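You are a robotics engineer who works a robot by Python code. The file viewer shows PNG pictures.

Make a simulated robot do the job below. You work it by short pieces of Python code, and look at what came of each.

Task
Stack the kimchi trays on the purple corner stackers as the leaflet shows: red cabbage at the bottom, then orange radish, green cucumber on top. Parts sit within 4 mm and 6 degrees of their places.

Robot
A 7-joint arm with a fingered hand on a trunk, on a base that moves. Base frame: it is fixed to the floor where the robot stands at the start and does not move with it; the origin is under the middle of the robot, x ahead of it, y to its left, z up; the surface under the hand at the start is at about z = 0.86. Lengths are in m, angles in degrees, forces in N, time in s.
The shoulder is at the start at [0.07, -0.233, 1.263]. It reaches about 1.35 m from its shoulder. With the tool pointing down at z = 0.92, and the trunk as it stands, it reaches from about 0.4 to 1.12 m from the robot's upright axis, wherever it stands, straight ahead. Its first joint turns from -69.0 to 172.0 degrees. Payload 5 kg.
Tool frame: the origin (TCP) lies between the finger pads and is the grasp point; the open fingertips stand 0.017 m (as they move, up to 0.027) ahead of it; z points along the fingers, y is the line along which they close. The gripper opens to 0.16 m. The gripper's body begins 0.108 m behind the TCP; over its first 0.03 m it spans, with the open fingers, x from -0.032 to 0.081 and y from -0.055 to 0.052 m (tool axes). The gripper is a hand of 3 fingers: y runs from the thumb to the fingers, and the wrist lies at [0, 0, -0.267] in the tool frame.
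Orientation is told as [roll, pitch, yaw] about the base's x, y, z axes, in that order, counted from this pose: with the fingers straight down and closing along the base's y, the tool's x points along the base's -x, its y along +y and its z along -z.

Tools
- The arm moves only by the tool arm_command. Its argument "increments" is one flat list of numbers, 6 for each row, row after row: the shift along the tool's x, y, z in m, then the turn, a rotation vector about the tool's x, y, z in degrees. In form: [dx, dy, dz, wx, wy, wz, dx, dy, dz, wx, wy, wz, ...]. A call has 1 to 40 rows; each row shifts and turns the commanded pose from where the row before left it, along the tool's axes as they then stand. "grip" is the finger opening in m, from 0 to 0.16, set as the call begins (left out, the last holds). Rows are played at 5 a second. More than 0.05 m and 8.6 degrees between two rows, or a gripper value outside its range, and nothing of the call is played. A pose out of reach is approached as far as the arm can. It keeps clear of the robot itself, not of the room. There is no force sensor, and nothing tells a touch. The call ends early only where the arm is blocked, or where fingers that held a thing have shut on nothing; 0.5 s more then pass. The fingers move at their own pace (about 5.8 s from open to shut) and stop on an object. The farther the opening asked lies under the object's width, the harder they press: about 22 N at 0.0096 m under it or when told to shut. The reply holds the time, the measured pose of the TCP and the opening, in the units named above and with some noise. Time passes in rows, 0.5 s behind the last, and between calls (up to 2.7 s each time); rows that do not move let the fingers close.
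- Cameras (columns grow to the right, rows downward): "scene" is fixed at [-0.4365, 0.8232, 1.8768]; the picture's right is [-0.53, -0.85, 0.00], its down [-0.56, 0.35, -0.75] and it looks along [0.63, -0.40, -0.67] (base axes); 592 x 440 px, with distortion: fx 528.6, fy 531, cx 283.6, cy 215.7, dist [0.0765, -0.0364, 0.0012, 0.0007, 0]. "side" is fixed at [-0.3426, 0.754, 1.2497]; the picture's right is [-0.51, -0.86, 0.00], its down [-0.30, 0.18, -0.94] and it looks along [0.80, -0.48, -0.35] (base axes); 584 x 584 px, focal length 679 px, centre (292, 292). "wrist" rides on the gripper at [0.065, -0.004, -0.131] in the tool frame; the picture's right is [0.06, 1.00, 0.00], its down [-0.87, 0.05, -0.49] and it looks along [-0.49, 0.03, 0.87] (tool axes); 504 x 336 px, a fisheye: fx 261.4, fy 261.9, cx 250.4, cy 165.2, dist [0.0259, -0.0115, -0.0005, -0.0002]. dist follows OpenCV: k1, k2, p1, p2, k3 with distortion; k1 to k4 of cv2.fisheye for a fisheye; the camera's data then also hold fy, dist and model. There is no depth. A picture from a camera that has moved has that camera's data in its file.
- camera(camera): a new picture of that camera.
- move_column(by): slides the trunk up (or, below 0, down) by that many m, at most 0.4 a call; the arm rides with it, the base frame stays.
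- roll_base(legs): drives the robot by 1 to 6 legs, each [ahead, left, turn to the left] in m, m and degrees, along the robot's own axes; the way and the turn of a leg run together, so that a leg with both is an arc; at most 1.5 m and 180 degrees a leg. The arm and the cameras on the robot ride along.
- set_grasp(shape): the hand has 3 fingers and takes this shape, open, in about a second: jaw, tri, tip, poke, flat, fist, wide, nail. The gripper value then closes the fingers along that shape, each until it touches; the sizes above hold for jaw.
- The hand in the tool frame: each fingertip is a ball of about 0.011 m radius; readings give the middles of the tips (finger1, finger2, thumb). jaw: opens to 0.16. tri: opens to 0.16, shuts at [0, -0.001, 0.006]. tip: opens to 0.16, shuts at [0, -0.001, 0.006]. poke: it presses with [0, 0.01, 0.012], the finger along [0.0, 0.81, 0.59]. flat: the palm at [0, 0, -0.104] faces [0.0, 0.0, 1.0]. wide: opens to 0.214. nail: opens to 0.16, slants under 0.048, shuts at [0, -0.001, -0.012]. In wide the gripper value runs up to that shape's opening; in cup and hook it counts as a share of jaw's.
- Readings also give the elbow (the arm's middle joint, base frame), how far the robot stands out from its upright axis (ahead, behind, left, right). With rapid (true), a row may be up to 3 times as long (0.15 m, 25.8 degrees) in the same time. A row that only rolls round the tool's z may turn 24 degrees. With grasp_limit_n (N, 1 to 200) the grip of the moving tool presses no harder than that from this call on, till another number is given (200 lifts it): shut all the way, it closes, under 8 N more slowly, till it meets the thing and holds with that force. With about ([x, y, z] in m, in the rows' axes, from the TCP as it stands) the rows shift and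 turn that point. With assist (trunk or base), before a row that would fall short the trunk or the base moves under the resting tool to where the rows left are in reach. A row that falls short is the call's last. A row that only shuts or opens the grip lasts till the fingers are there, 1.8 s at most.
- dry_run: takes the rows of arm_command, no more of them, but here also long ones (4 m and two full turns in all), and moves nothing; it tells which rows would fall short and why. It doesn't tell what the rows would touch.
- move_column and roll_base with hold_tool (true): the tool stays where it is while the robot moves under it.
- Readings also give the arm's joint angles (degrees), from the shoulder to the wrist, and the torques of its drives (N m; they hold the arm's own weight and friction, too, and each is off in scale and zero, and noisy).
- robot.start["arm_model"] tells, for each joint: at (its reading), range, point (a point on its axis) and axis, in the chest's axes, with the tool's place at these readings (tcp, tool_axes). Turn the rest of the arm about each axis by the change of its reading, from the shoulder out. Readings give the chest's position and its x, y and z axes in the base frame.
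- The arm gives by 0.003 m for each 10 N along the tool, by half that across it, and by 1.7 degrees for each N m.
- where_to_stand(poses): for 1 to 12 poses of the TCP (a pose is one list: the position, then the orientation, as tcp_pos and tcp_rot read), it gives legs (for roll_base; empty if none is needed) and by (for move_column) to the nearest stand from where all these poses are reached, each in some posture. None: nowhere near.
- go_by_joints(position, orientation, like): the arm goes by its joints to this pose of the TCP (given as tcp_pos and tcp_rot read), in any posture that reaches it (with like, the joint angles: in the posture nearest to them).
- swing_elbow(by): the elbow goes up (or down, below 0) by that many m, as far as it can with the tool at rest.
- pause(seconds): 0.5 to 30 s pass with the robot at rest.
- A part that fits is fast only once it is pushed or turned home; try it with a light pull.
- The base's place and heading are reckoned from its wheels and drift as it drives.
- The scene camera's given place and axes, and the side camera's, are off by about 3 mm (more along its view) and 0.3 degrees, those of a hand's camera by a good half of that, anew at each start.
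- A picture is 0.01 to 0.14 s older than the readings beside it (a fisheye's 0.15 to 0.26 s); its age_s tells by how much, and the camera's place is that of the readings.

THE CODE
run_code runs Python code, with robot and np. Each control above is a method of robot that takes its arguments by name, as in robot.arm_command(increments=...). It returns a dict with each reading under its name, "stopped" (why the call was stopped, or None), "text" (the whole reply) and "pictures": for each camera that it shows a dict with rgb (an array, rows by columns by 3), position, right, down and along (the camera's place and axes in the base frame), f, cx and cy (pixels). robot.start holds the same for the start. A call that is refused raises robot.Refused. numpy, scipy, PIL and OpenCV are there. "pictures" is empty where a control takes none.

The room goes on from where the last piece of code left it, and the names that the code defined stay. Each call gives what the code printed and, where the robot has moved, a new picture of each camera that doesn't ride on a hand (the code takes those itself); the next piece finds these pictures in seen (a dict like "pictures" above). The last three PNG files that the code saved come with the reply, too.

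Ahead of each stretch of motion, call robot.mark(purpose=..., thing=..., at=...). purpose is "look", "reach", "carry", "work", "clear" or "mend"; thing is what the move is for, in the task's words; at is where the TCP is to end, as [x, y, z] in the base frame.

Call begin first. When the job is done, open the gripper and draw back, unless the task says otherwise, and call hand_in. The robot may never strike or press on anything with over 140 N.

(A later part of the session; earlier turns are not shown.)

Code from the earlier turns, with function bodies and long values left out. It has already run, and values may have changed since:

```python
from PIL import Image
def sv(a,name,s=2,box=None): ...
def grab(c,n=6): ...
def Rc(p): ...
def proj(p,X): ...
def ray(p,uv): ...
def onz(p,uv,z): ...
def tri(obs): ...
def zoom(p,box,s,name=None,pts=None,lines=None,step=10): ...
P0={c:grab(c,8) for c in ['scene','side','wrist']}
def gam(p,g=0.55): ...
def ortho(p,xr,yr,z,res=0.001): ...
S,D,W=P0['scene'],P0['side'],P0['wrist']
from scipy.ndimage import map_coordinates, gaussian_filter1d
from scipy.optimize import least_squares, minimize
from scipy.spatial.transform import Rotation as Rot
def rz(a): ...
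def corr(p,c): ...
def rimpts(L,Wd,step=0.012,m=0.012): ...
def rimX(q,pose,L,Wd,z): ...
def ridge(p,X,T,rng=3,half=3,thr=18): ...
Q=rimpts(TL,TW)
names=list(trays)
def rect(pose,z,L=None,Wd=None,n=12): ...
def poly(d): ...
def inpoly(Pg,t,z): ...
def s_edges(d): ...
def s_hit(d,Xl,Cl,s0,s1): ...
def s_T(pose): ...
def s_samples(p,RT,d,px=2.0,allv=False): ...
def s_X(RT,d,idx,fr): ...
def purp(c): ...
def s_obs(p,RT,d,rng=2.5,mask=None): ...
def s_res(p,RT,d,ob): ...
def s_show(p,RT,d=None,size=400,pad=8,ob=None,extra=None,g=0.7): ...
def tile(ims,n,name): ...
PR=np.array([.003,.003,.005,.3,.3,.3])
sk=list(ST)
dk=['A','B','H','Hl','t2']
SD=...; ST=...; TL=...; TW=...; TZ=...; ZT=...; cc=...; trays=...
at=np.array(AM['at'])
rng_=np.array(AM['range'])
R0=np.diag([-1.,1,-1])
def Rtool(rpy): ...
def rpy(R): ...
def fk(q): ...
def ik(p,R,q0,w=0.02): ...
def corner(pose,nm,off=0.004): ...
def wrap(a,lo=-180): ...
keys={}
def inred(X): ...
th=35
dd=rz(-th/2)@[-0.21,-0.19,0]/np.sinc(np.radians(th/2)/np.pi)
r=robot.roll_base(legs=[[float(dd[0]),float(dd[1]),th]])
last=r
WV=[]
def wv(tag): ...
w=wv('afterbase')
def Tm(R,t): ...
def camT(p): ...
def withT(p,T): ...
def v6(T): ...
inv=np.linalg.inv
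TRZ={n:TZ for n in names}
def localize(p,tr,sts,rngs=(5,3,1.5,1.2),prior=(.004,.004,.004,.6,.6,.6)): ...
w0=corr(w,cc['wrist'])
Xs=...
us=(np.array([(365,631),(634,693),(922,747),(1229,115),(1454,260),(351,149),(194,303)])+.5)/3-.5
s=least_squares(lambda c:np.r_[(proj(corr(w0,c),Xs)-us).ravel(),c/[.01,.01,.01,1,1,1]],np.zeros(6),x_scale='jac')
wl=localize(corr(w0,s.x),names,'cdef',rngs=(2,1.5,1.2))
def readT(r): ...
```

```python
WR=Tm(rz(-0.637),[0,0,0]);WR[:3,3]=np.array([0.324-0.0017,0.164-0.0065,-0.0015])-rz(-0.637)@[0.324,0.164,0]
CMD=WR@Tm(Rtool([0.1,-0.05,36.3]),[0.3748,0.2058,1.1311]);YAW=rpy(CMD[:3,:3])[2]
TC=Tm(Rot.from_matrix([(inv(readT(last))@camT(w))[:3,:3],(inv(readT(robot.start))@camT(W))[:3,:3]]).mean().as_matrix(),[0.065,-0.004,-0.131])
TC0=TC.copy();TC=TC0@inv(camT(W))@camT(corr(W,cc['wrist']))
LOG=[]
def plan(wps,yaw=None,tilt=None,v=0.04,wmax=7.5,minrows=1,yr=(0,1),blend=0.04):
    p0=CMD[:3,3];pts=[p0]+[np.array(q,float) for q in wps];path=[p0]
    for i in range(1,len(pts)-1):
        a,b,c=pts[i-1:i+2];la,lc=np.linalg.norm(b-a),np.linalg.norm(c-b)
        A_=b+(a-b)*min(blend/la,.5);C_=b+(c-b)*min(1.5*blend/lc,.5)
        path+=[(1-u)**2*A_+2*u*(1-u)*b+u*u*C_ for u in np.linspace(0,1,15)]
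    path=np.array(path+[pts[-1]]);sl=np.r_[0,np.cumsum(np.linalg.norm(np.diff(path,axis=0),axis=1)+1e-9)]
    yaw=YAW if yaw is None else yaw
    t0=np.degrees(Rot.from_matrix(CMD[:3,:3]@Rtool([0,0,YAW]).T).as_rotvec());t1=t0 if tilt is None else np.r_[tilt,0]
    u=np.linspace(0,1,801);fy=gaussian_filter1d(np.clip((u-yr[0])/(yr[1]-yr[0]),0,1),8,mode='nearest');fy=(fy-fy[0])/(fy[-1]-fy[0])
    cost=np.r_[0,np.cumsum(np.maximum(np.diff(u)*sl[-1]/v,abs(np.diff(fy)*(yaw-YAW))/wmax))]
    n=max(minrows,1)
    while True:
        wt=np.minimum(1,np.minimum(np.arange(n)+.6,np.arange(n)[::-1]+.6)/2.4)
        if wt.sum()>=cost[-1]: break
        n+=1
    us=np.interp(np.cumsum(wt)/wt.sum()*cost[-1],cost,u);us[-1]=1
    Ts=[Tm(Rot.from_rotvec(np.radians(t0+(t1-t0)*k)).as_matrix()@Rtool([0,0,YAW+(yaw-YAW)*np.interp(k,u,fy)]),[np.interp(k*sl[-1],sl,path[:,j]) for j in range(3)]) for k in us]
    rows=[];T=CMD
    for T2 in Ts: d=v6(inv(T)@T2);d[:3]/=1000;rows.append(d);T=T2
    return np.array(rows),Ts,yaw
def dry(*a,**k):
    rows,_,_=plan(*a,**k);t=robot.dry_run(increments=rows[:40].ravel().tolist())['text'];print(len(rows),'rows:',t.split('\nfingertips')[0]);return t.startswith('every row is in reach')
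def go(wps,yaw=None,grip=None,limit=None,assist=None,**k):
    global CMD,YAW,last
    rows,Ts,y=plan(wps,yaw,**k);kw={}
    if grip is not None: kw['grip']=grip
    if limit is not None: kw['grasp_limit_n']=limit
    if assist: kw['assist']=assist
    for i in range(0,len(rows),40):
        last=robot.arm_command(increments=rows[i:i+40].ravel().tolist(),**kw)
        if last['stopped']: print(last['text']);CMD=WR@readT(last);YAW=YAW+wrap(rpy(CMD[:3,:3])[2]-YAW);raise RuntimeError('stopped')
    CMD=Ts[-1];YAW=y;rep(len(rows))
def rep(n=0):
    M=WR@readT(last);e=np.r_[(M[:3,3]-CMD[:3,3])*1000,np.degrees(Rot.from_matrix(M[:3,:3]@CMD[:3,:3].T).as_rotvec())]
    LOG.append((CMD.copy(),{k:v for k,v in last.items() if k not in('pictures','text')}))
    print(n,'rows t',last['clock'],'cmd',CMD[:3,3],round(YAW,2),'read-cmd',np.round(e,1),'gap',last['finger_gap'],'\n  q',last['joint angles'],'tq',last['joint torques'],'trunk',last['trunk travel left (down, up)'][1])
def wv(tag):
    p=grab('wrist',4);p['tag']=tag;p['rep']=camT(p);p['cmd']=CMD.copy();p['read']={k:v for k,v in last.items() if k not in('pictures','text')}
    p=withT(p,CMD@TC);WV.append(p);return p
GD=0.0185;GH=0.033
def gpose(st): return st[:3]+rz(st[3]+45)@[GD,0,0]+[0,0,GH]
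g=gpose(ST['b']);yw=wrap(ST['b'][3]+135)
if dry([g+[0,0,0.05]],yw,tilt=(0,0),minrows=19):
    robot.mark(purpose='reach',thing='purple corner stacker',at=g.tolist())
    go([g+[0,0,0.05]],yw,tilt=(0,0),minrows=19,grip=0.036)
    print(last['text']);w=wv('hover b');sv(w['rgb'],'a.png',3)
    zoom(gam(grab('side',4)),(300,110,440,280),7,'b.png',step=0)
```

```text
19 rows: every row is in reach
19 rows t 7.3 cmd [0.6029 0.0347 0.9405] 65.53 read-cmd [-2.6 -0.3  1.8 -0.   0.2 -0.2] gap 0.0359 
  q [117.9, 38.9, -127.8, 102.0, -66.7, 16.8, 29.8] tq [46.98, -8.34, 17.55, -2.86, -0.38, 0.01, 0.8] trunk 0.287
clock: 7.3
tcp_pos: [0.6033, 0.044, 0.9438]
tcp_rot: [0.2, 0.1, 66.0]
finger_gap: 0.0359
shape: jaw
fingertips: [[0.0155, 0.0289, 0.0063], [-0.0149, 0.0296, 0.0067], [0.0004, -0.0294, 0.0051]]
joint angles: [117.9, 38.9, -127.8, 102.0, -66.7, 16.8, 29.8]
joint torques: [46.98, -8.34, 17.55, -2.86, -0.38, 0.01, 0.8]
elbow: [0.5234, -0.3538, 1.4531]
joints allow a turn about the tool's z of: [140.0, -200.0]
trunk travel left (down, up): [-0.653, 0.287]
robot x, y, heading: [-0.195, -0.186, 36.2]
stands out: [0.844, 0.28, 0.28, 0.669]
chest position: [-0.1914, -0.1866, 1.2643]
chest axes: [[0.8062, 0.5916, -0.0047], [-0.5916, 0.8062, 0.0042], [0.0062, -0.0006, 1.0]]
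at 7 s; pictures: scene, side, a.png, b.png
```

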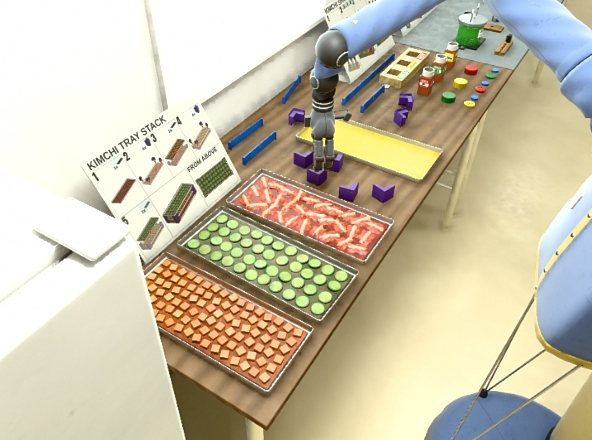

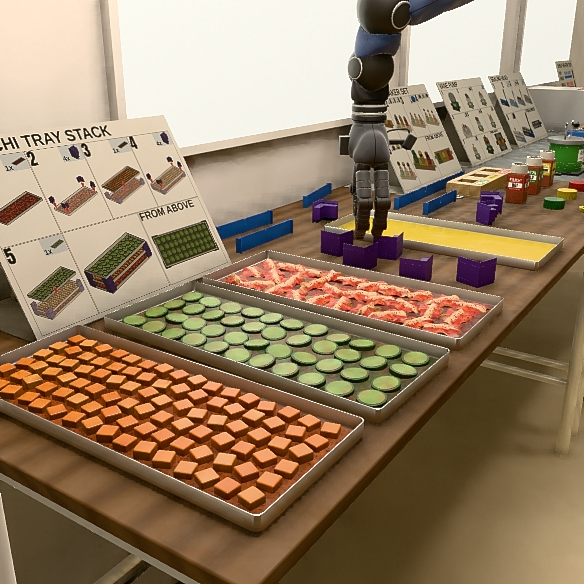

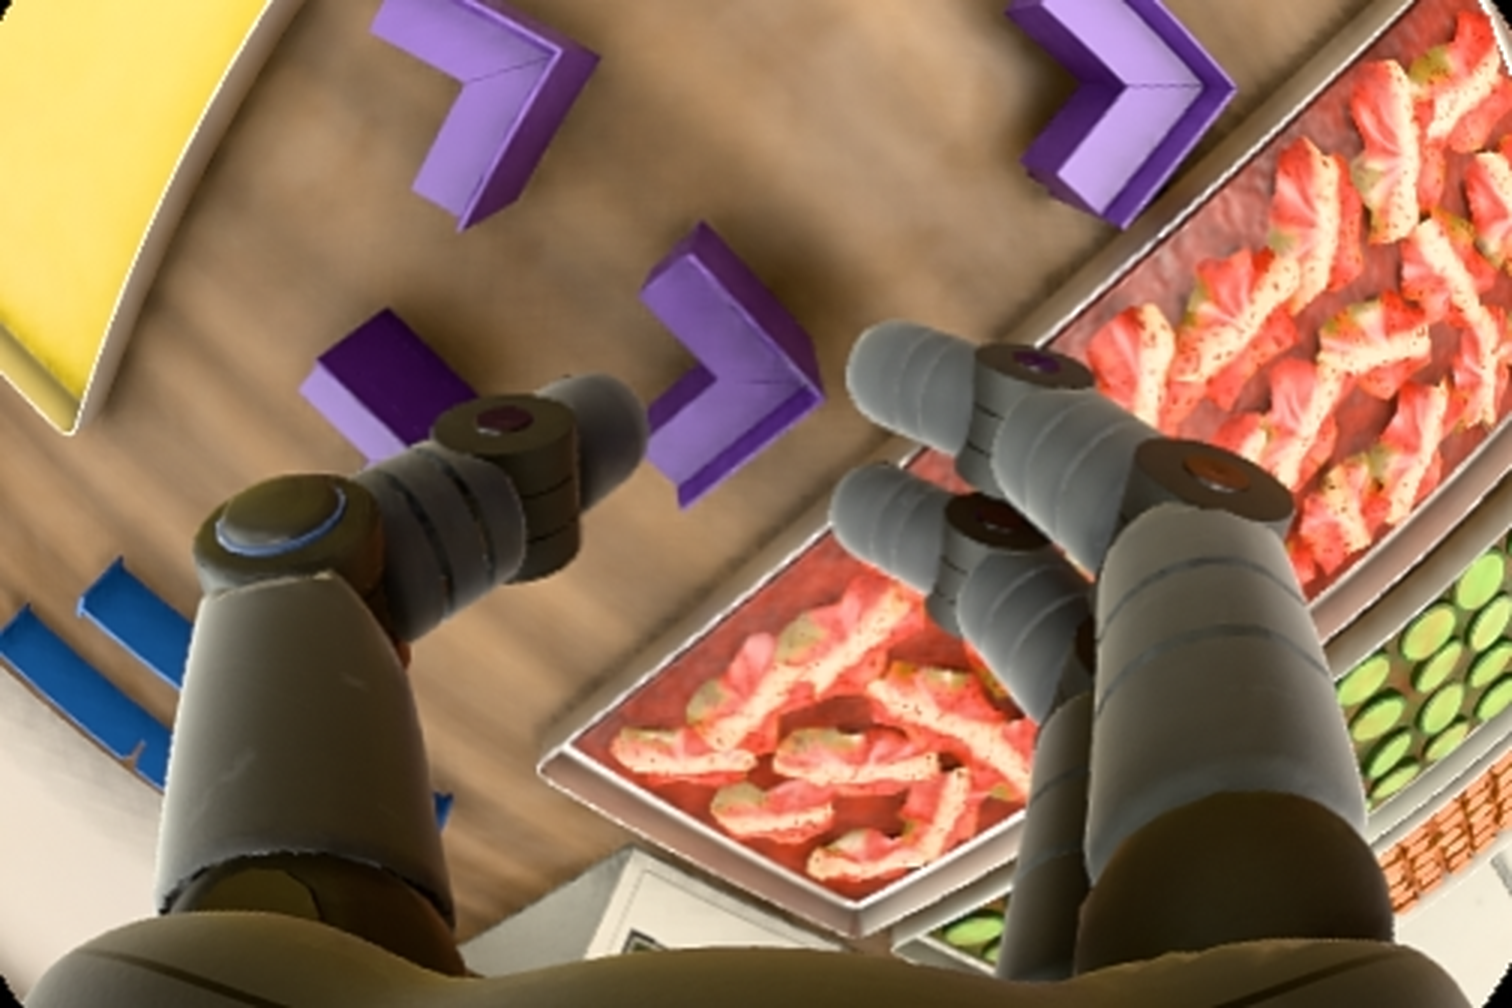

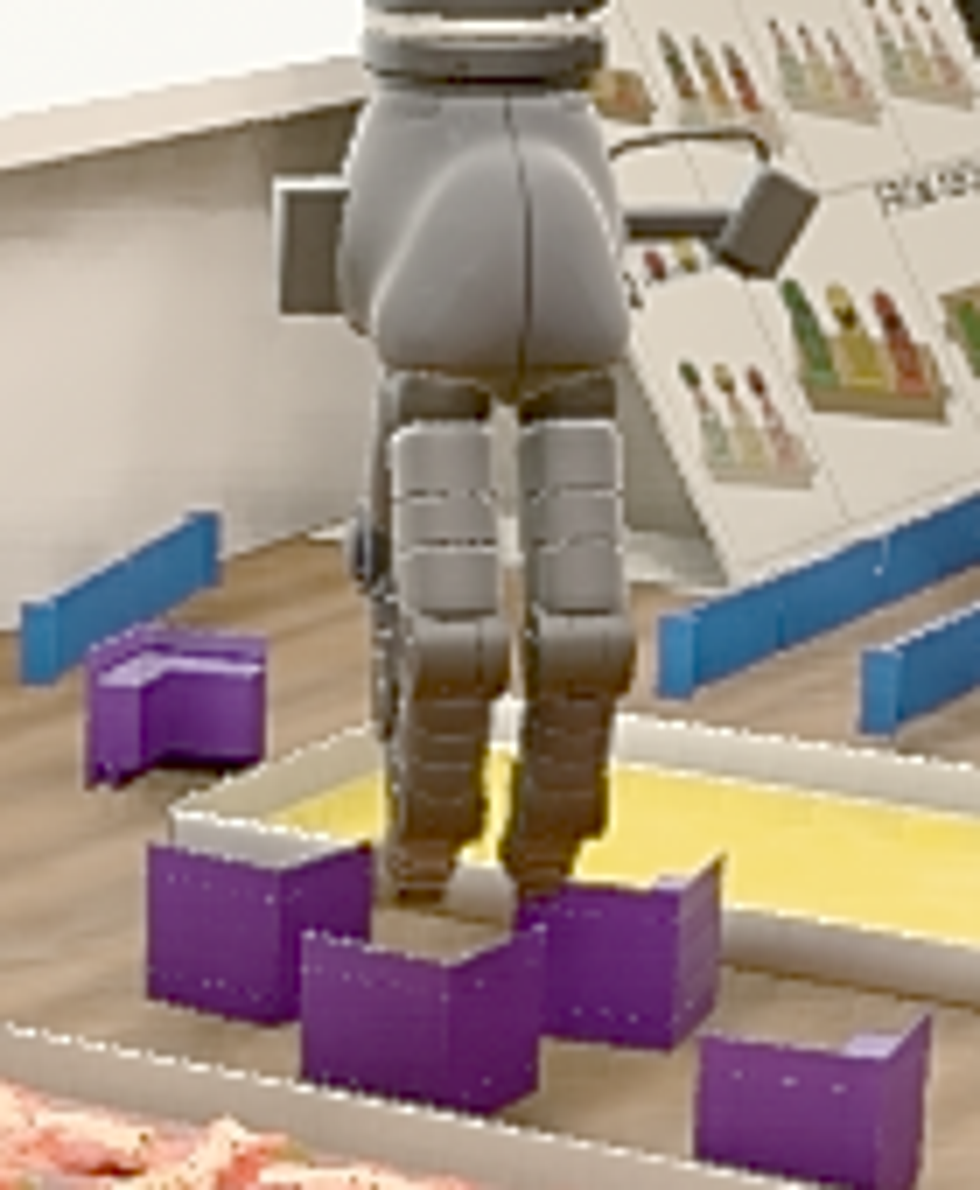

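```python
wl=localize(w,['red'],'abcd',rngs=(6,3,1.5,1.2))
def toolerr(wl):
    T=camT(wl)@inv(TC);C=wl['cmd'];return np.r_[(T[:3,3]-C[:3,3])*1000,np.degrees(Rot.from_matrix(T[:3,:3]@C[:3,:3].T).as_rotvec())]
print('vis-cmd',toolerr(wl));print('camrep-cmd',toolerr(withT(w,WR@w['rep']@inv(TC0)@TC)))
tile([s_show(wl,s_T(ST[k]),size=700,ob=s_obs(wl,s_T(ST[k]),SD,1.2)) for k in 'bcd'],2,'a.png')
def ballc(p,X,r=0.011):
    d=X-p['position'];L=np.linalg.norm(d);d=d/L;a=np.cross(d,[1,0,0.3]);a/=np.linalg.norm(a);b=np.cross(d,a);t=np.linspace(0,2*np.pi,40)[:,None];s=r/L
    return proj(p,p['position']+d*np.sqrt(1-s*s)+s*(a*np.cos(t)+b*np.sin(t)))
wt=withT(w,TC)
a=zoom(w,(165,95,345,205),8,lines=[ballc(wt,np.array(x)) for x in [[.015,.0292,.0064],[-.015,.0292,.0064],[0,-.0294,.005]]])
b=np.hstack([zoom(W,bx,8,lines=[ballc(wt,np.array(x)) for x in [[.015,.0895,.0064],[-.015,.0895,.0064],[0,-.0919,.0046]]]) for bx in [(60,110,150,190),(340,110,430,190)]])
Image.fromarray(np.vstack([a,b])).save('b.png')
zoom(w,(0,0,504,336),3,'c.png',lines=[proj(wl,rect(trays[n],TZ,n=40)) for n in names[:2]],step=50)
```

```text
loc n 535 med 0.27 inl 0.82 [ 0.7074 -4.0031 -0.7662  0.3227 -0.1879 -0.13  ]
vis-cmd [-2.2439 -2.4814 -0.9347  0.3827  0.0971 -0.0212]
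camrep-cmd [-1.274   0.724   1.6727  0.2202  0.1466 -0.1506]
at 7 s; pictures: a.png, b.png, c.png
```

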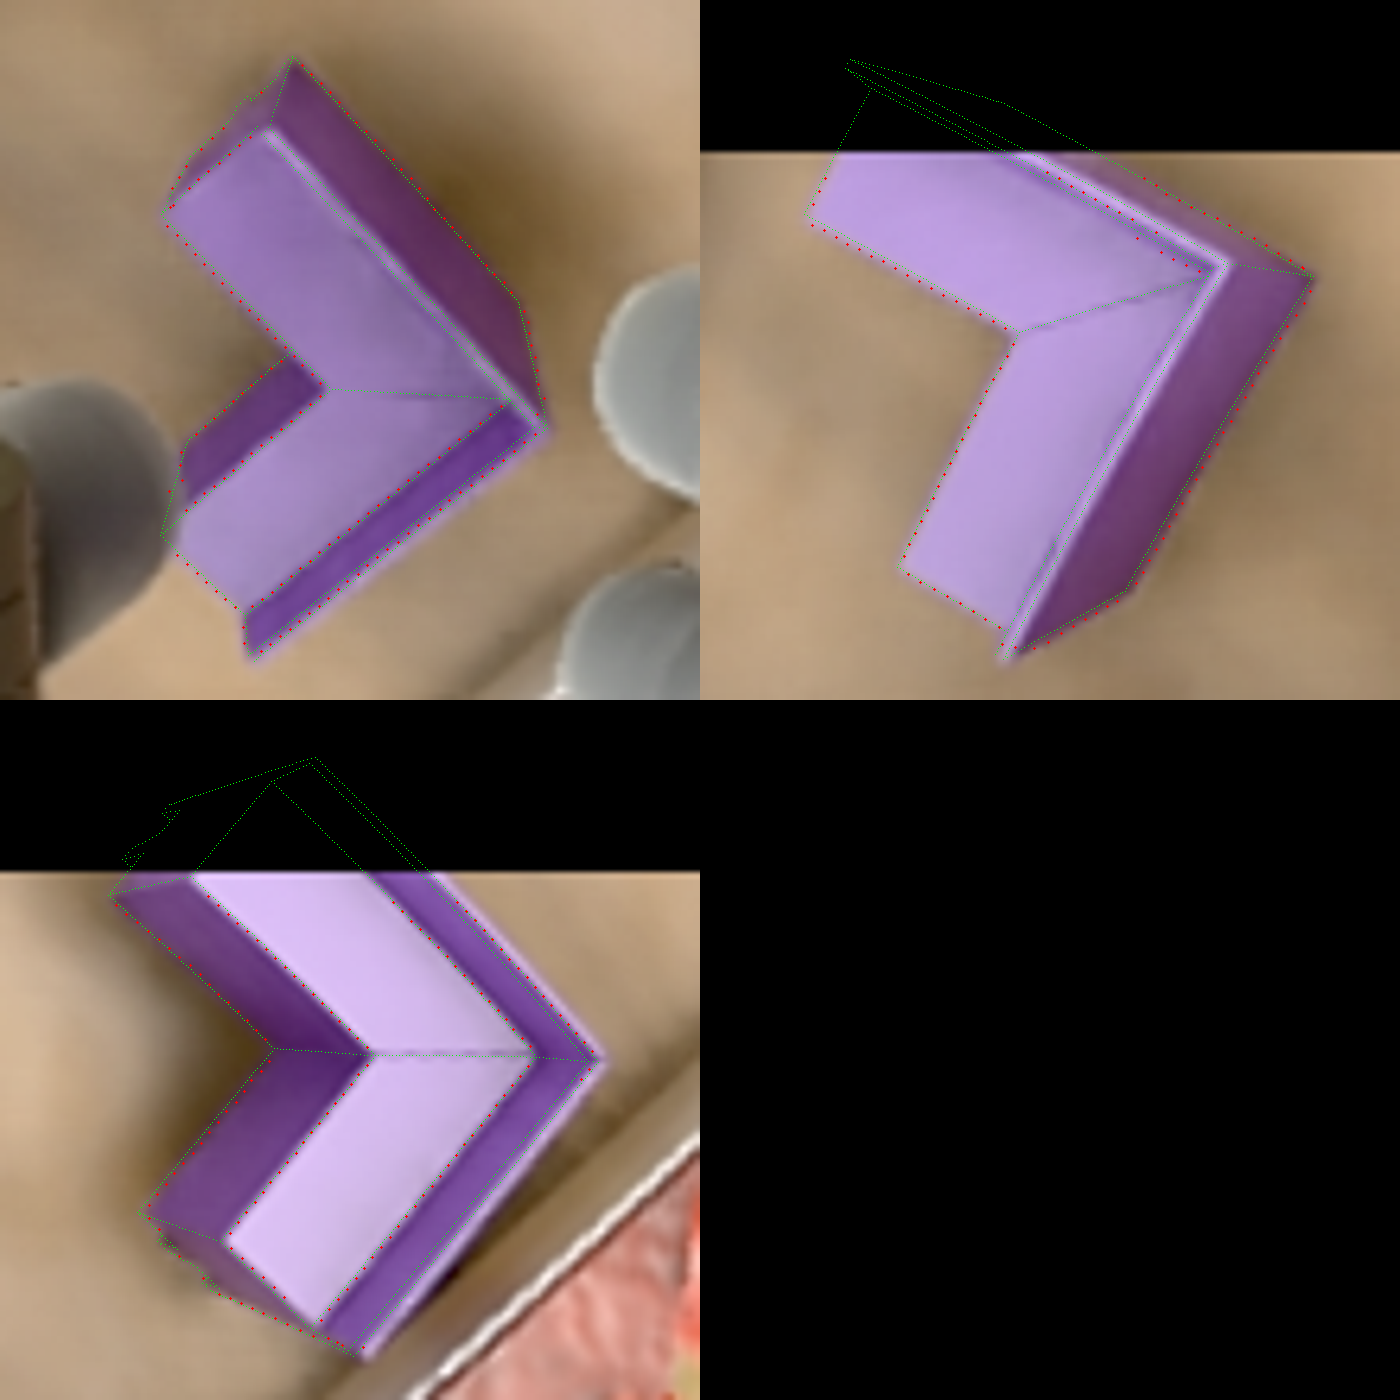

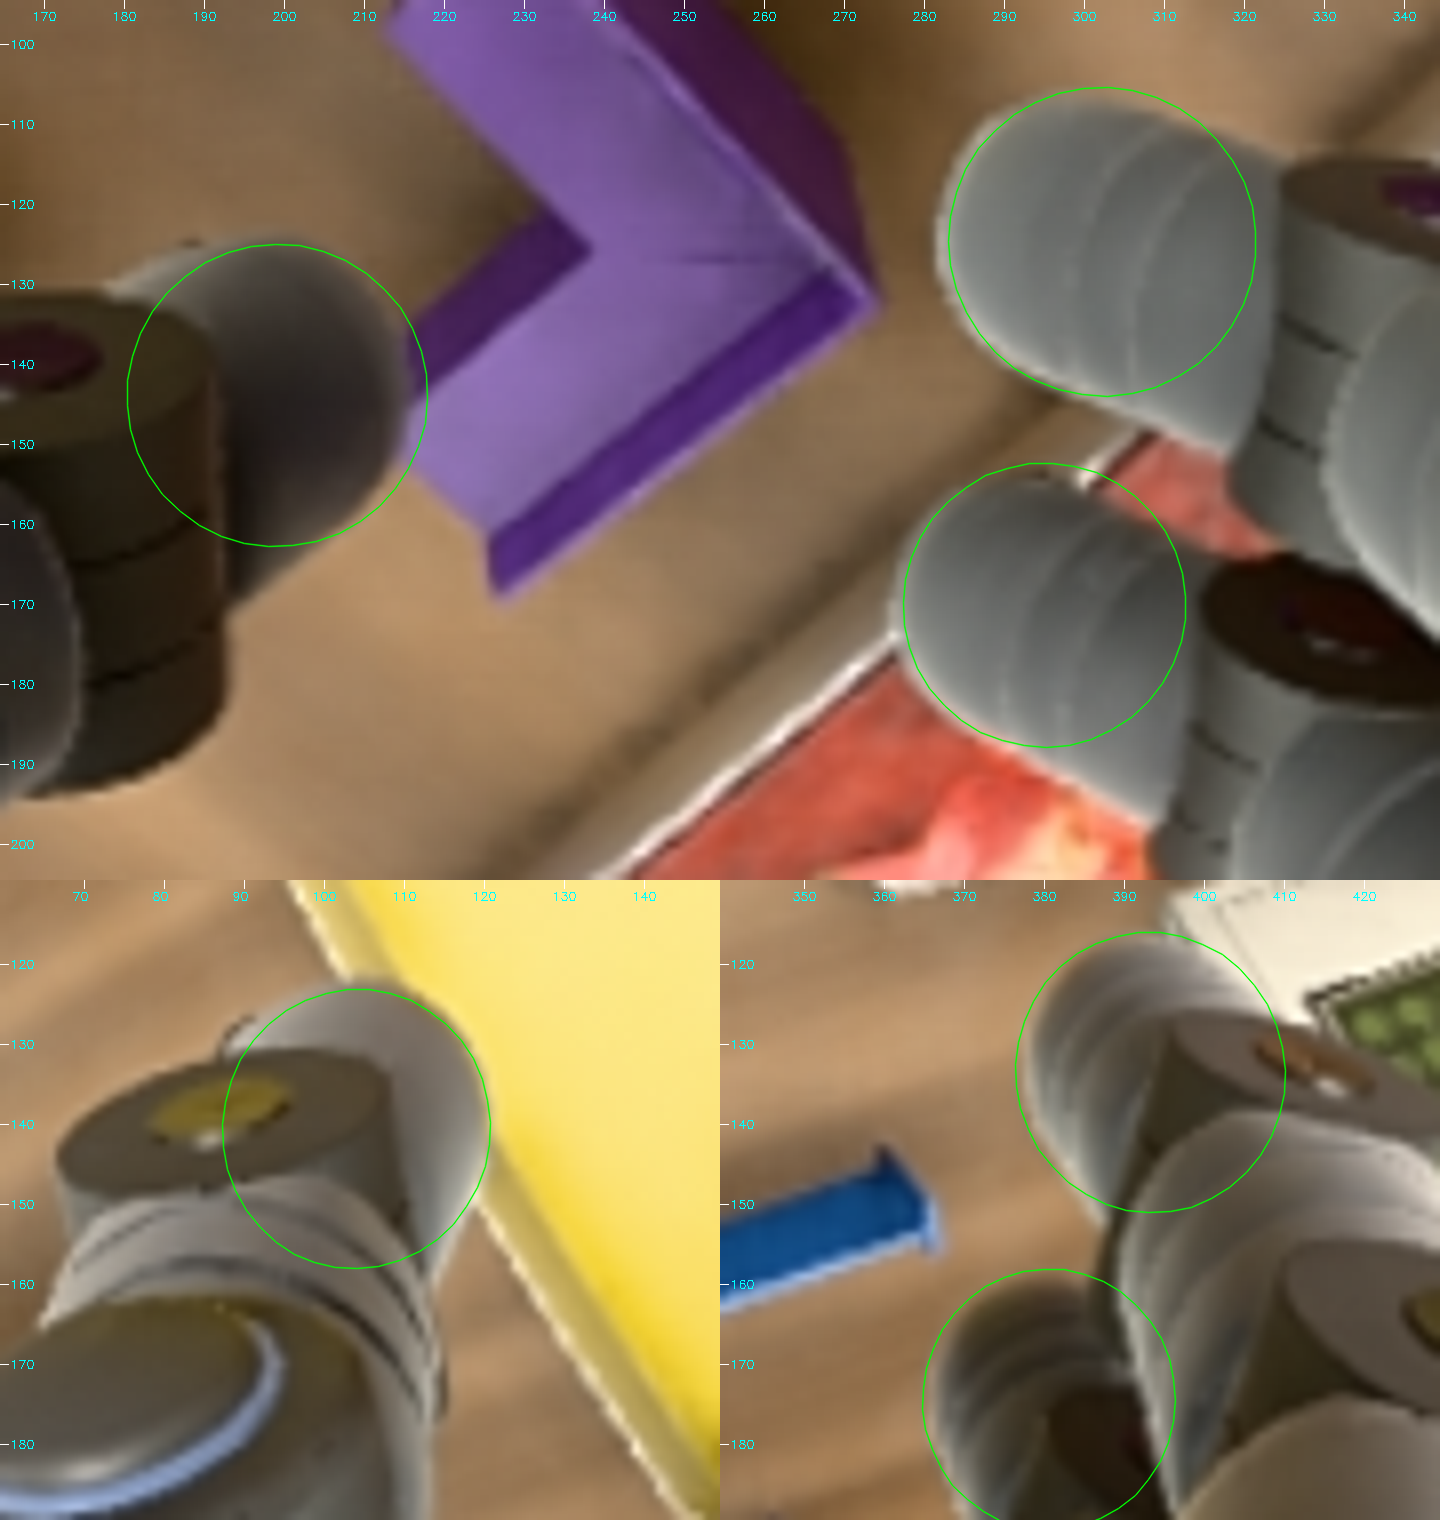

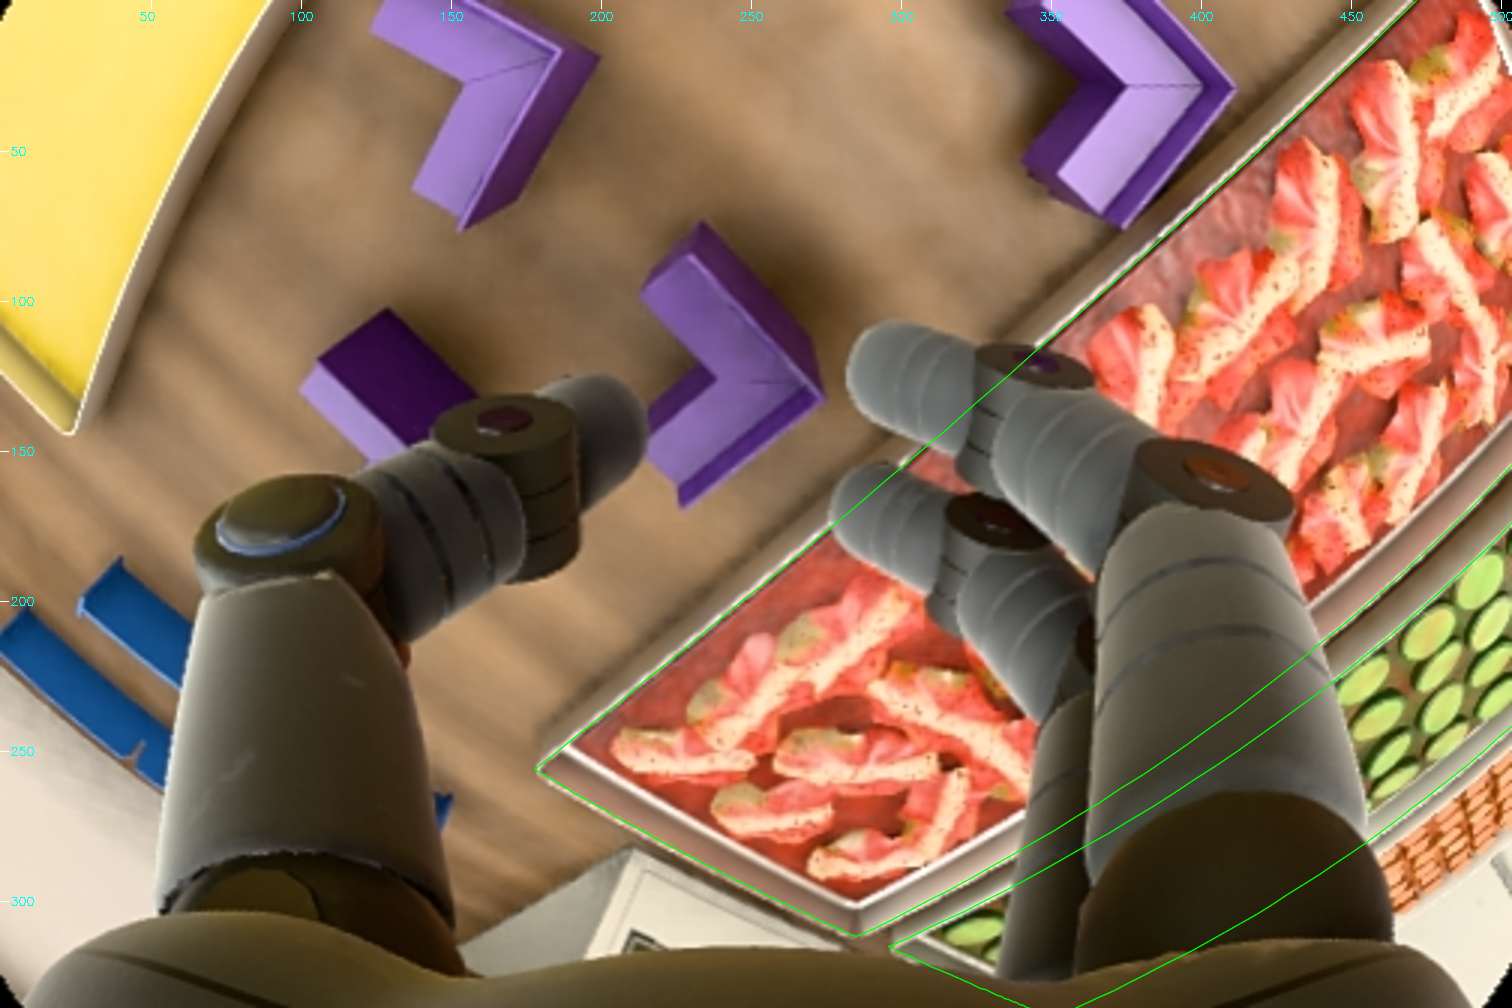

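```python
_se=s_edges
def s_edges(d):
    E,tag=_se(d);t=d['t1']/2;z=d['H']+1e-5;A=d['A']
    return np.concatenate([E,[((t,t,z),(A,t,z)),((t,t,z),(t,A,z))]]),tag+[('R',0),('R',0)]
_so=s_obs
def s_obs(p,RT,d,rng=2.5,mask=None):
    ob=_so(p,RT,d,rng,mask);E,tag=s_edges(d)
    k=np.array([tag[i][0]!='R' for i in ob[0]],bool)
    if np.linalg.norm(p['position']-RT[1])>0.45: return tuple(o[k] for o in ob)
    k&=np.array([tag[i] not in [('L',1),('L',2)] for i in ob[0]],bool)
    # drop the ledge's foot edge where it lies too near the lip in the picture
    X,T=s_X(RT,d,ob[0],ob[1]);up=RT[0][:,2]
    for j,i in enumerate(ob[0]):
        if tag[i]==('L',3):
            out=-RT[0][:,1] if abs(T[j]@RT[0][:,0])>.9 else -RT[0][:,0]
            if abs((proj(p,X[j]+up*(d['H']-d['Hl'])+out*(d['t2']-d['t1']))-proj(p,X[j]))@ob[3][j])<2.5: k[j]=False
    ob=[o[k] for o in ob]
    fr=np.tile(np.linspace(.12,.88,18),2);idx=np.repeat([len(E)-2,len(E)-1],18)
    X,T=s_X(RT,d,idx,fr);o,n=ridge(p,X,T,rng=rng,half=2,thr=7);ok=~np.isnan(o[:,0])
    if ok.any():
        oo=np.nan_to_num(o).round().astype(int);ok&=purp(p['rgb'][oo[:,1],oo[:,0]].astype(float))>0.08
        if mask is not None: ok&=mask(np.nan_to_num(o),X)
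    return tuple(np.concatenate([a,b[ok]]) for a,b in zip(ob,(idx,fr,o,n)))
w1=localize(corr(w0,s.x),names,'cdef',rngs=(2,1.5,1.2))
views=[(corr(P0['scene'],cc['scene']),names,'abcdefgh'),(corr(P0['side'],cc['side']),names,'abcdefgh'),(corr(P0['wrist'],cc['wrist']),names[:2],'abcfgh'),(w1,names,'cdef'),(wl,['red'],'abcd')]
base_=[v[0] for v in views];cv_=np.zeros((5,6))
for it in range(3):
    obs=[];sob=[]
    for j,(p,tr,sts) in enumerate(views):
        p=corr(p,cv_[j])
        for nm in tr:
            X,T=rimX(Q,trays[nm],TL,TW,TZ);o,n=ridge(p,X,T,rng=1.2); ok=~np.isnan(o[:,0])
            if ok.sum(): obs.append((j,nm,Q[ok],o[ok],n[ok]))
        for k in sts: sob.append((j,k,s_obs(p,s_T(ST[k]),SD,rng=1.5)))
    def unpack(v):
        d=dict(SD);d.update(zip(dk,v[37:42]))
        return {nm:v[3*i:3*i+3] for i,nm in enumerate(names)},v[9],v[10],v[11],v[42:].reshape(5,6),{k:np.array([v[12+3*i],v[13+3*i],v[36],v[14+3*i]]) for i,k in enumerate(sk)},v[36],d
    def res(v):
        t,L,Wd,z,c_,st,zt,d=unpack(v); r=[];ps=[corr(p,c) for p,c in zip(base_,c_)]
        for j,nm,q,o,n in obs:
            X,_=rimX(q,t[nm],L,Wd,z); r.append(((proj(ps[j],X)-o)*n).sum(1)/0.3)
        for j,k,ob in sob: r.append(s_res(ps[j],s_T(st[k]),d,ob)/.4)
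        r.append((c_/PR*np.array([3,3,4,1,1])[:,None]).ravel())
        return np.concatenate(r)
    v=np.concatenate([trays[n] for n in names]+[[TL,TW,TZ]]+[ST[k][[0,1,3]] for k in sk]+[[ZT],[SD[k] for k in dk],cv_.ravel()])
    s2=least_squares(res,v,loss='cauchy',x_scale='jac',max_nfev=10); trays,TL,TW,TZ,cv_,ST,ZT,SD=unpack(s2.x)
print(trays,TL,TW,TZ,cv_,ST,ZT,SD,np.median(abs(s2.fun))*.4,sep='\n')
TRZ={n:TZ for n in names}
FX={'scene':camT(corr(base_[0],cv_[0])),'side':camT(corr(base_[1],cv_[1]))}
def fx(c,n=4): return withT(grab(c,n),FX[c])
wl=corr(base_[4],cv_[4]);print('vis-cmd',toolerr(wl))
tile([s_show(wl,s_T(ST[k]),size=700,ob=s_obs(wl,s_T(ST[k]),SD,1.2)) for k in 'bd'],2,'a.png')
```

```text
loc n 365 med 0.19 inl 0.95 [ 1.5199 -3.6124 -0.8625  0.434   0.0742 -0.0207]
{'red': array([ 0.4934,  0.1472, 24.7771]), 'green': array([ 0.4019,  0.3451, 22.9693]), 'orange': array([ 0.3152,  0.5475, 24.8455])}
0.4534331253722016
0.18836475682626141
0.8772242442406618
[[ 0.003  -0.0006 -0.0005  0.0062  0.1277 -0.1447]
 [ 0.0001  0.      0.0002 -0.0164  0.0193 -0.0652]
 [ 0.0003 -0.      0.0014  0.0089  0.0452 -0.1777]
 [-0.0004 -0.0013  0.0003  0.2035 -0.0077 -0.0392]
 [ 0.0009  0.001   0.0002 -0.1463  0.227  -0.1243]]
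{'a': array([  0.6824,   0.0286,   0.858 , -70.4193]), 'b': array([  0.5857,   0.0435,   0.858 , -69.8764]), 'c': array([  0.6091,  -0.0509,   0.858 , -55.2941]), 'd': array([  0.4687,   0.0018,   0.858 , -56.5978]), 'e': array([  0.417 ,  -0.0696,   0.858 , -83.0711]), 'f': array([  0.9572,  -0.1057,   0.858 , 125.8279]), 'g': array([   0.7484,   -0.4   ,    0.858 , -188.6666]), 'h': array([ 0.8024, -0.5307,  0.858 , 53.4101])}
0.8580252518504965
{'A': np.float64(0.045863994081098446), 'B': np.float64(0.017957764519211283), 'H': np.float64(0.04504237145526776), 'Hl': np.float64(0.03651022515689413), 't1': 0.001, 't2': np.float64(0.003095783612447067), 'Hs': 0.008, 't4': 0.01, 't3': 0.008, 't0': 0.0015}
0.13015951404512133
vis-cmd [-2.3757 -1.7555 -0.7697  0.1968  0.023  -0.2409]
at 7 s; pictures: a.png
```

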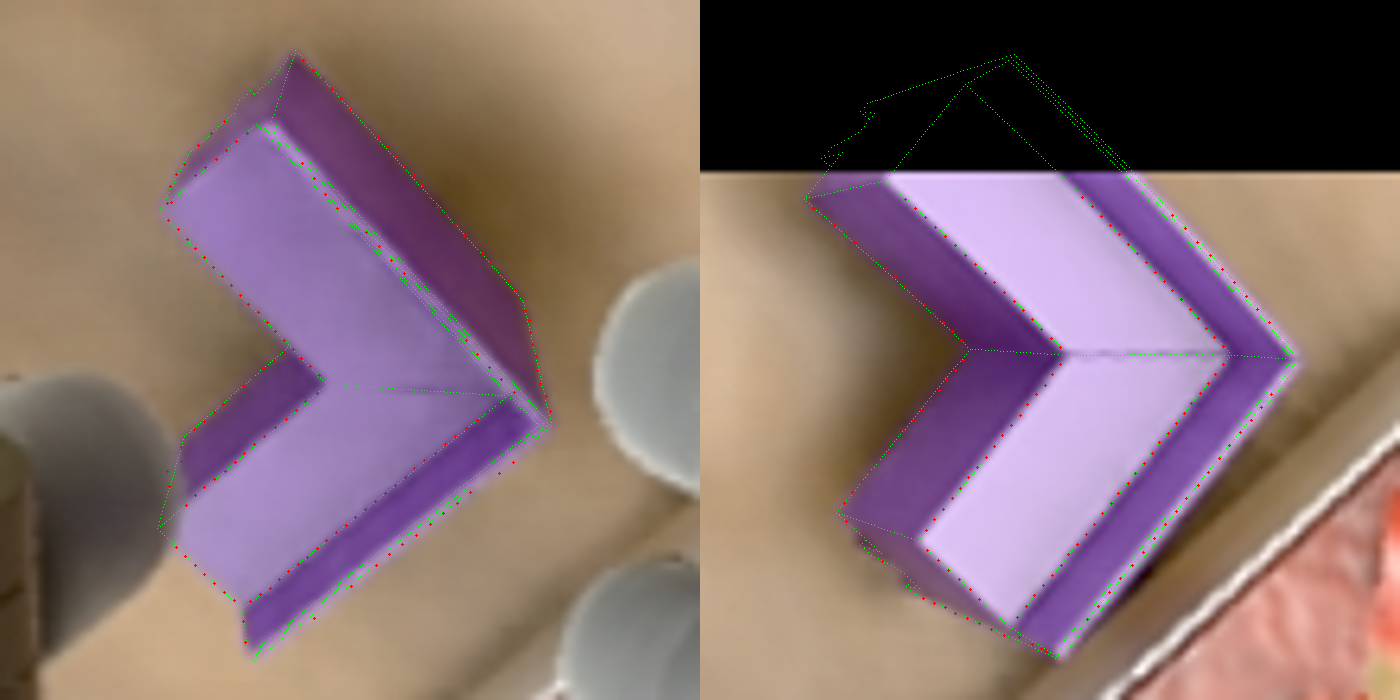

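```python
def adopt(wl,kr=0.5):
    global CMD,YAW
    e=toolerr(wl);CMD=CMD.copy();CMD[:3,3]=wl['cmd'][:3,3]+e[:3]/1000
    CMD[:3,:3]=Rot.from_rotvec(np.radians(e[3:]*kr)).as_matrix()@wl['cmd'][:3,:3];YAW=YAW+wrap(rpy(CMD[:3,:3])[2]-YAW);print('adopt',np.round(e,2))
adopt(wl);WR[:3,3]+=[-.0003,-.001,-.0015]
GD=0.020;GH=0.032
g=gpose(ST['b'])
go([g],wrap(ST['b'][3]+135),tilt=(0,0),v=0.018)
def grip(gp,limit=None,n=1):
    global last
    kw={} if limit is None else {'grasp_limit_n':limit}
    last=robot.arm_command(increments=[0]*6*n,grip=gp,**kw);rep(n);print(last['stopped'],last['fingertips'])
grip(0.008,15)
w=wv('grip b');sv(w['rgb'],'a.png',3)
```

```text
adopt [-2.38 -1.76 -0.77  0.2   0.02 -0.24]
5 rows t 8.7 cmd [0.6038 0.0351 0.89  ] 65.12 read-cmd [ 1.1 -1.1  0.7 -0.1  0.3  0.2] gap 0.0359 
  q [112.1, 39.6, -125.2, 100.6, -66.8, 12.7, 28.7] tq [48.51, -6.58, 17.89, -1.5, -0.23, -0.04, 0.76] trunk 0.287
1 rows t 9.8 cmd [0.6038 0.0351 0.89  ] 65.12 read-cmd [ 0.9 -0.9  0.7 -0.   0.2  0.2] gap 0.0171 
  q [112.1, 39.6, -125.2, 100.6, -66.7, 12.7, 28.7] tq [48.41, -6.64, 18.01, -1.69, -0.33, 0.03, 0.77] trunk 0.287
None [[0.0146, 0.0177, 0.0048], [-0.0148, 0.018, 0.0062], [-0.0001, -0.0169, 0.0028]]
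at 10 s; pictures: scene, side, a.png
```

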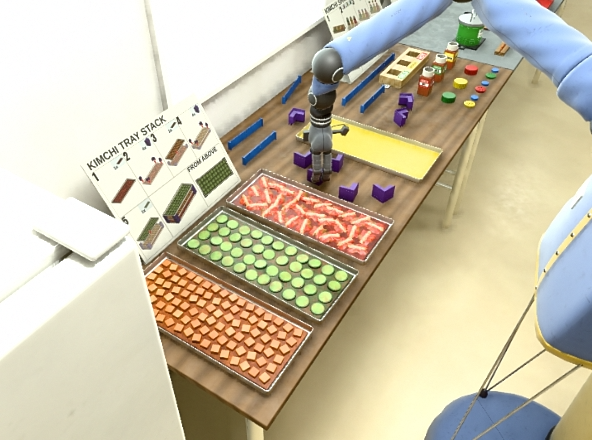

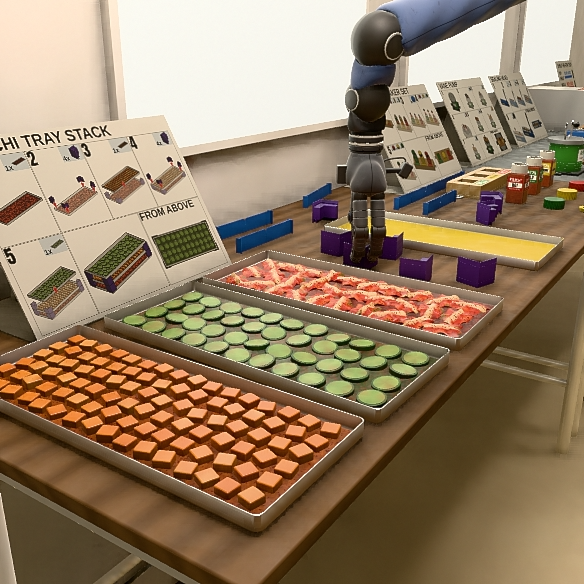

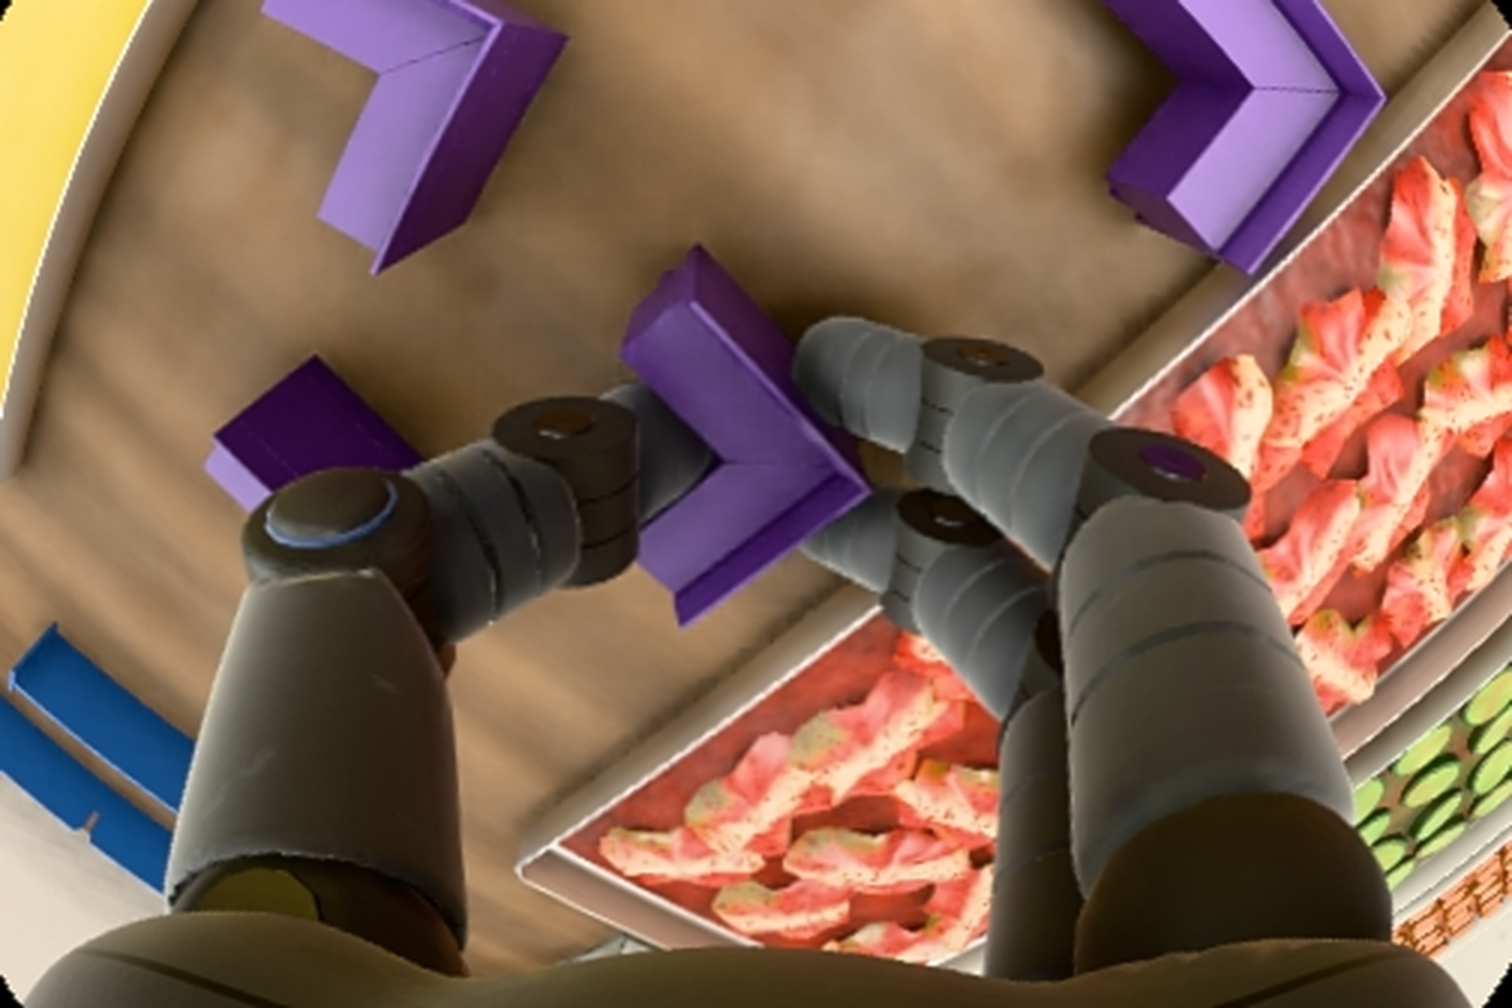

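```python
def stT(pose): return Tm(*s_T(pose))
def stpose(T):
    z=T[:3,2];a=np.cross([0,0,1],z);n=np.linalg.norm(a);rv=a/(n+1e-12)*np.arctan2(n,z[2]);Rz=Rot.from_rotvec(-rv).as_matrix()@T[:3,:3]
    return np.r_[T[:3,3],np.degrees(np.arctan2(Rz[1,0],Rz[0,0])),np.degrees(rv[:2])]
CEN=np.array([.016,.016,.03])
def pert(T,c):
    R=Rot.from_rotvec(np.radians(c[3:])).as_matrix();return T@Tm(R,c[:3]+CEN-R@CEN)
RT_=lambda T:(T[:3,:3],T[:3,3])
def fit_st(ps,T0,rngs=(5,3,1.5,1.2),prior=(.004,.004,.004,4,4,4),verbose=True):
    c=np.zeros(6)
    for rg in rngs:
        obs=[s_obs(p,RT_(pert(T0,c)),SD,rg if p.get('model')=='fisheye' else min(rg,2.5)) for p in ps]
        s=least_squares(lambda c:np.concatenate([s_res(p,RT_(pert(T0,c)),SD,ob)/.4 for p,ob in zip(ps,obs)]+[c/np.array(prior)]),c,loss='cauchy',f_scale=max(1,rg/1.2),x_scale='jac');c=s.x
    if verbose: print('fit n',[len(o[0]) for o in obs],'med',round(np.median(abs(s.fun))*.4,2),'d',np.round(c*[1e3,1e3,1e3,1,1,1],2),'sd',np.round(np.sqrt(np.diag(inv(s.jac.T@s.jac)))*[1e3,1e3,1e3,1,1,1],2))
    return pert(T0,c),obs
wl=localize(w,['red'],'acd',rngs=(4,2,1.5,1.2));print('vis-cmd',toolerr(wl))
Tb,ob=fit_st([wl],stT(ST['b']));print(stpose(Tb))
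HT=inv(camT(wl)@inv(TC))@Tb;print(HT)
tile([s_show(wl,RT_(Tb),size=800,ob=ob[0]),s_show(wl,s_T(ST['d']),size=800)],2,'a.png')
```

```text
loc n 419 med 0.08 inl 0.98 [ 0.1471 -0.3902 -1.2293  0.0222  0.0005  0.1598]
vis-cmd [-0.4379 -0.7871  0.9039 -0.0079 -0.0818  0.1388]
fit n [155] med 0.1 d [ 0.03 -1.38  1.14  1.64 -2.03 -0.25] sd [0.07 0.06 0.17 0.11 0.23 0.12]
[  0.5856   0.0424   0.8582 -70.1268  -1.3484  -2.2335]
[[ 0.7118 -0.7024 -0.0055  0.0001]
 [-0.7015 -0.7113  0.0439  0.0196]
 [-0.0348 -0.0274 -0.999   0.0327]
 [ 0.      0.      0.      1.    ]]
at 10 s; pictures: a.png
```

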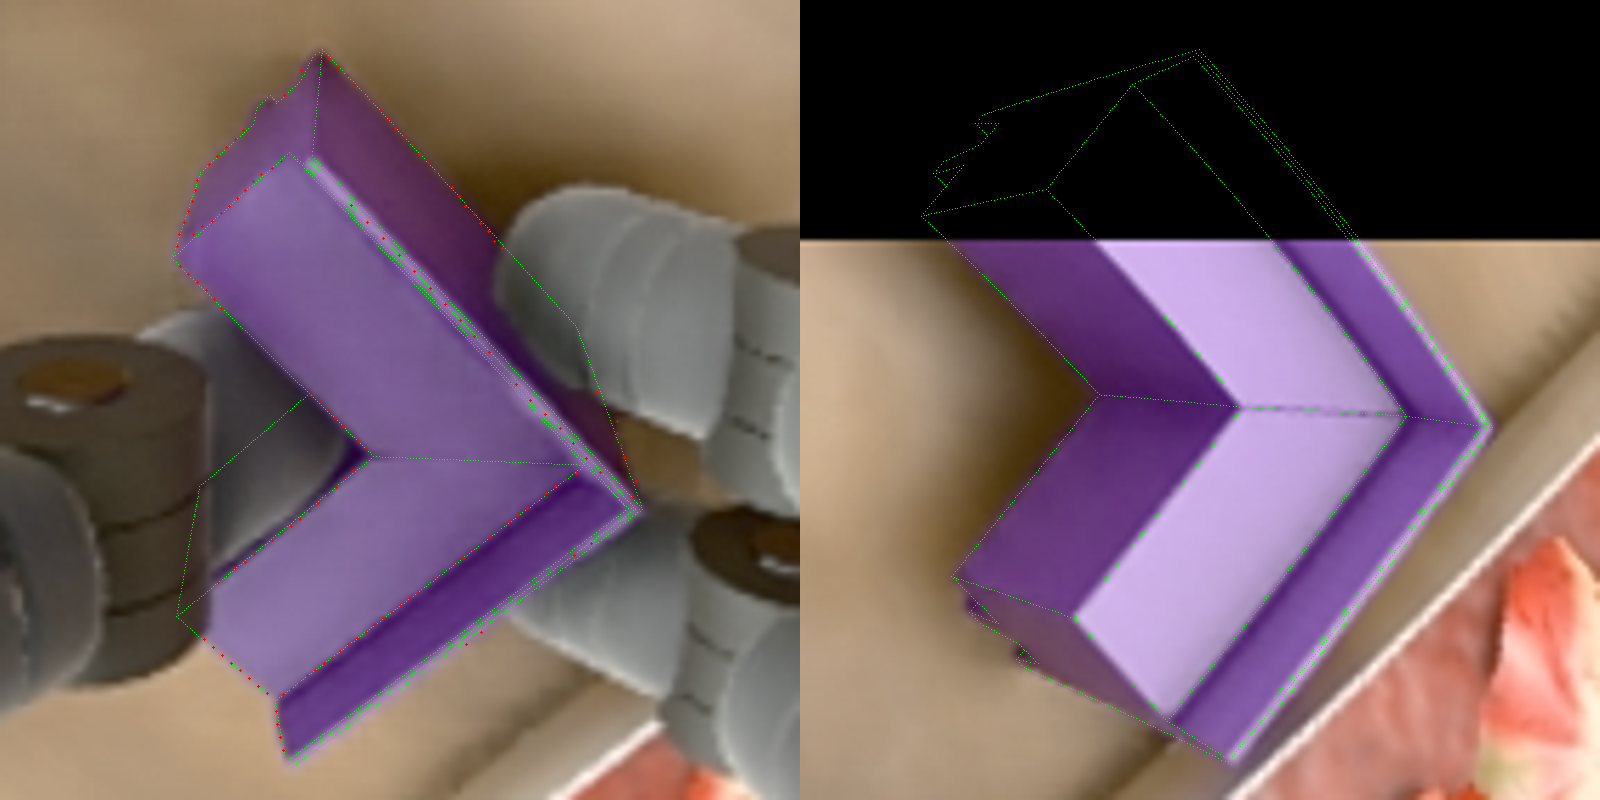

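```python
OFF=0.005
def seat(tn,cnr,dz=0):
    c=corner(trays[tn],cnr,OFF);c[2]=TRZ[tn]-SD['Hs']+dz;return stT(c)
def tooltarget(T,near):
    # position, yaw (near a given one) and tilt of a tool pose
    q=stpose(Tm(T[:3,:3]@R0,T[:3,3]));return q[:3],near+wrap(q[3]-near),q[4:6]
p,y,tl=tooltarget(seat('red','NL',0.016)@inv(HT),70);print(p,y,tl)
wps=[CMD[:3,3]+[0,0,0.075],np.r_[p[:2],0.955],p]
if dry(wps,y,tilt=tl,yr=(.15,.85),blend=0.03):
    robot.mark(purpose='carry',thing='purple corner stacker',at=(p-[0,0,.016]).tolist())
    go(wps,y,tilt=tl,yr=(.15,.85),blend=0.03)
    w=wv('hover NL1');sv(w['rgb'],'a.png',3);Dn=fx('side');Sn=fx('scene')
    tile([s_show(q,RT_(CMD@HT),size=800,pad=20) for q in (Dn,Sn)],2,'b.png')
```

```text
[0.2611 0.133  0.9171] 70.16550621047213 [1.1518 2.2584]
14 rows: every row is in reach
clock: 12.0
tcp_pos: [0.3754, 0.1115, 0.9641]
tcp_rot: [1.0, -0.3, 69.6]
finger_gap: 0.0086
shape: jaw
fingertips: [[0.0154, 0.0128, 0.0048], [-0.0158, 0.0122, 0.0045], [-0.0005, -0.0136, 0.0049]]
joint angles: [115.8, 31.1, -115.4, 121.2, -68.2, 13.1, 54.4]
joint torques: [43.44, -1.52, 16.23, -2.52, -0.31, 0.02, 0.79]
elbow: [0.5183, -0.2705, 1.465]
joints allow a turn about the tool's z of: [120.0, -230.0]
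trunk travel left (down, up): [-0.653, 0.287]
robot x, y, heading: [-0.1949, -0.1861, 36.1]
stands out: [0.689, 0.28, 0.28, 0.589]
chest position: [-0.1919, -0.1857, 1.2628]
chest axes: [[0.8065, 0.5913, -0.0043], [-0.5913, 0.8065, 0.0023], [0.0048, 0.0007, 1.0]]
stopped in row 10: the held thing left the tool; the commanded pose is now the measured one
Traceback (most recent call last):
  File "code20", line 12, in <module>
    go(wps,y,tilt=tl,yr=(.15,.85),blend=0.03)
    ~~^^^^^^^^^^^^^^^^^^^^^^^^^^^^^^^^^^^^^^^
  File "code15", line 38, in go
    if last['stopped']: print(last['text']);CMD=WR@readT(last);YAW=YAW+wrap(rpy(CMD[:3,:3])[2]-YAW);raise RuntimeError('stopped')
                                                                                                    ^^^^^^^^^^^^^^^^^^^^^^^^^^^^^
RuntimeError: stopped
at 12 s; pictures: scene, side
```

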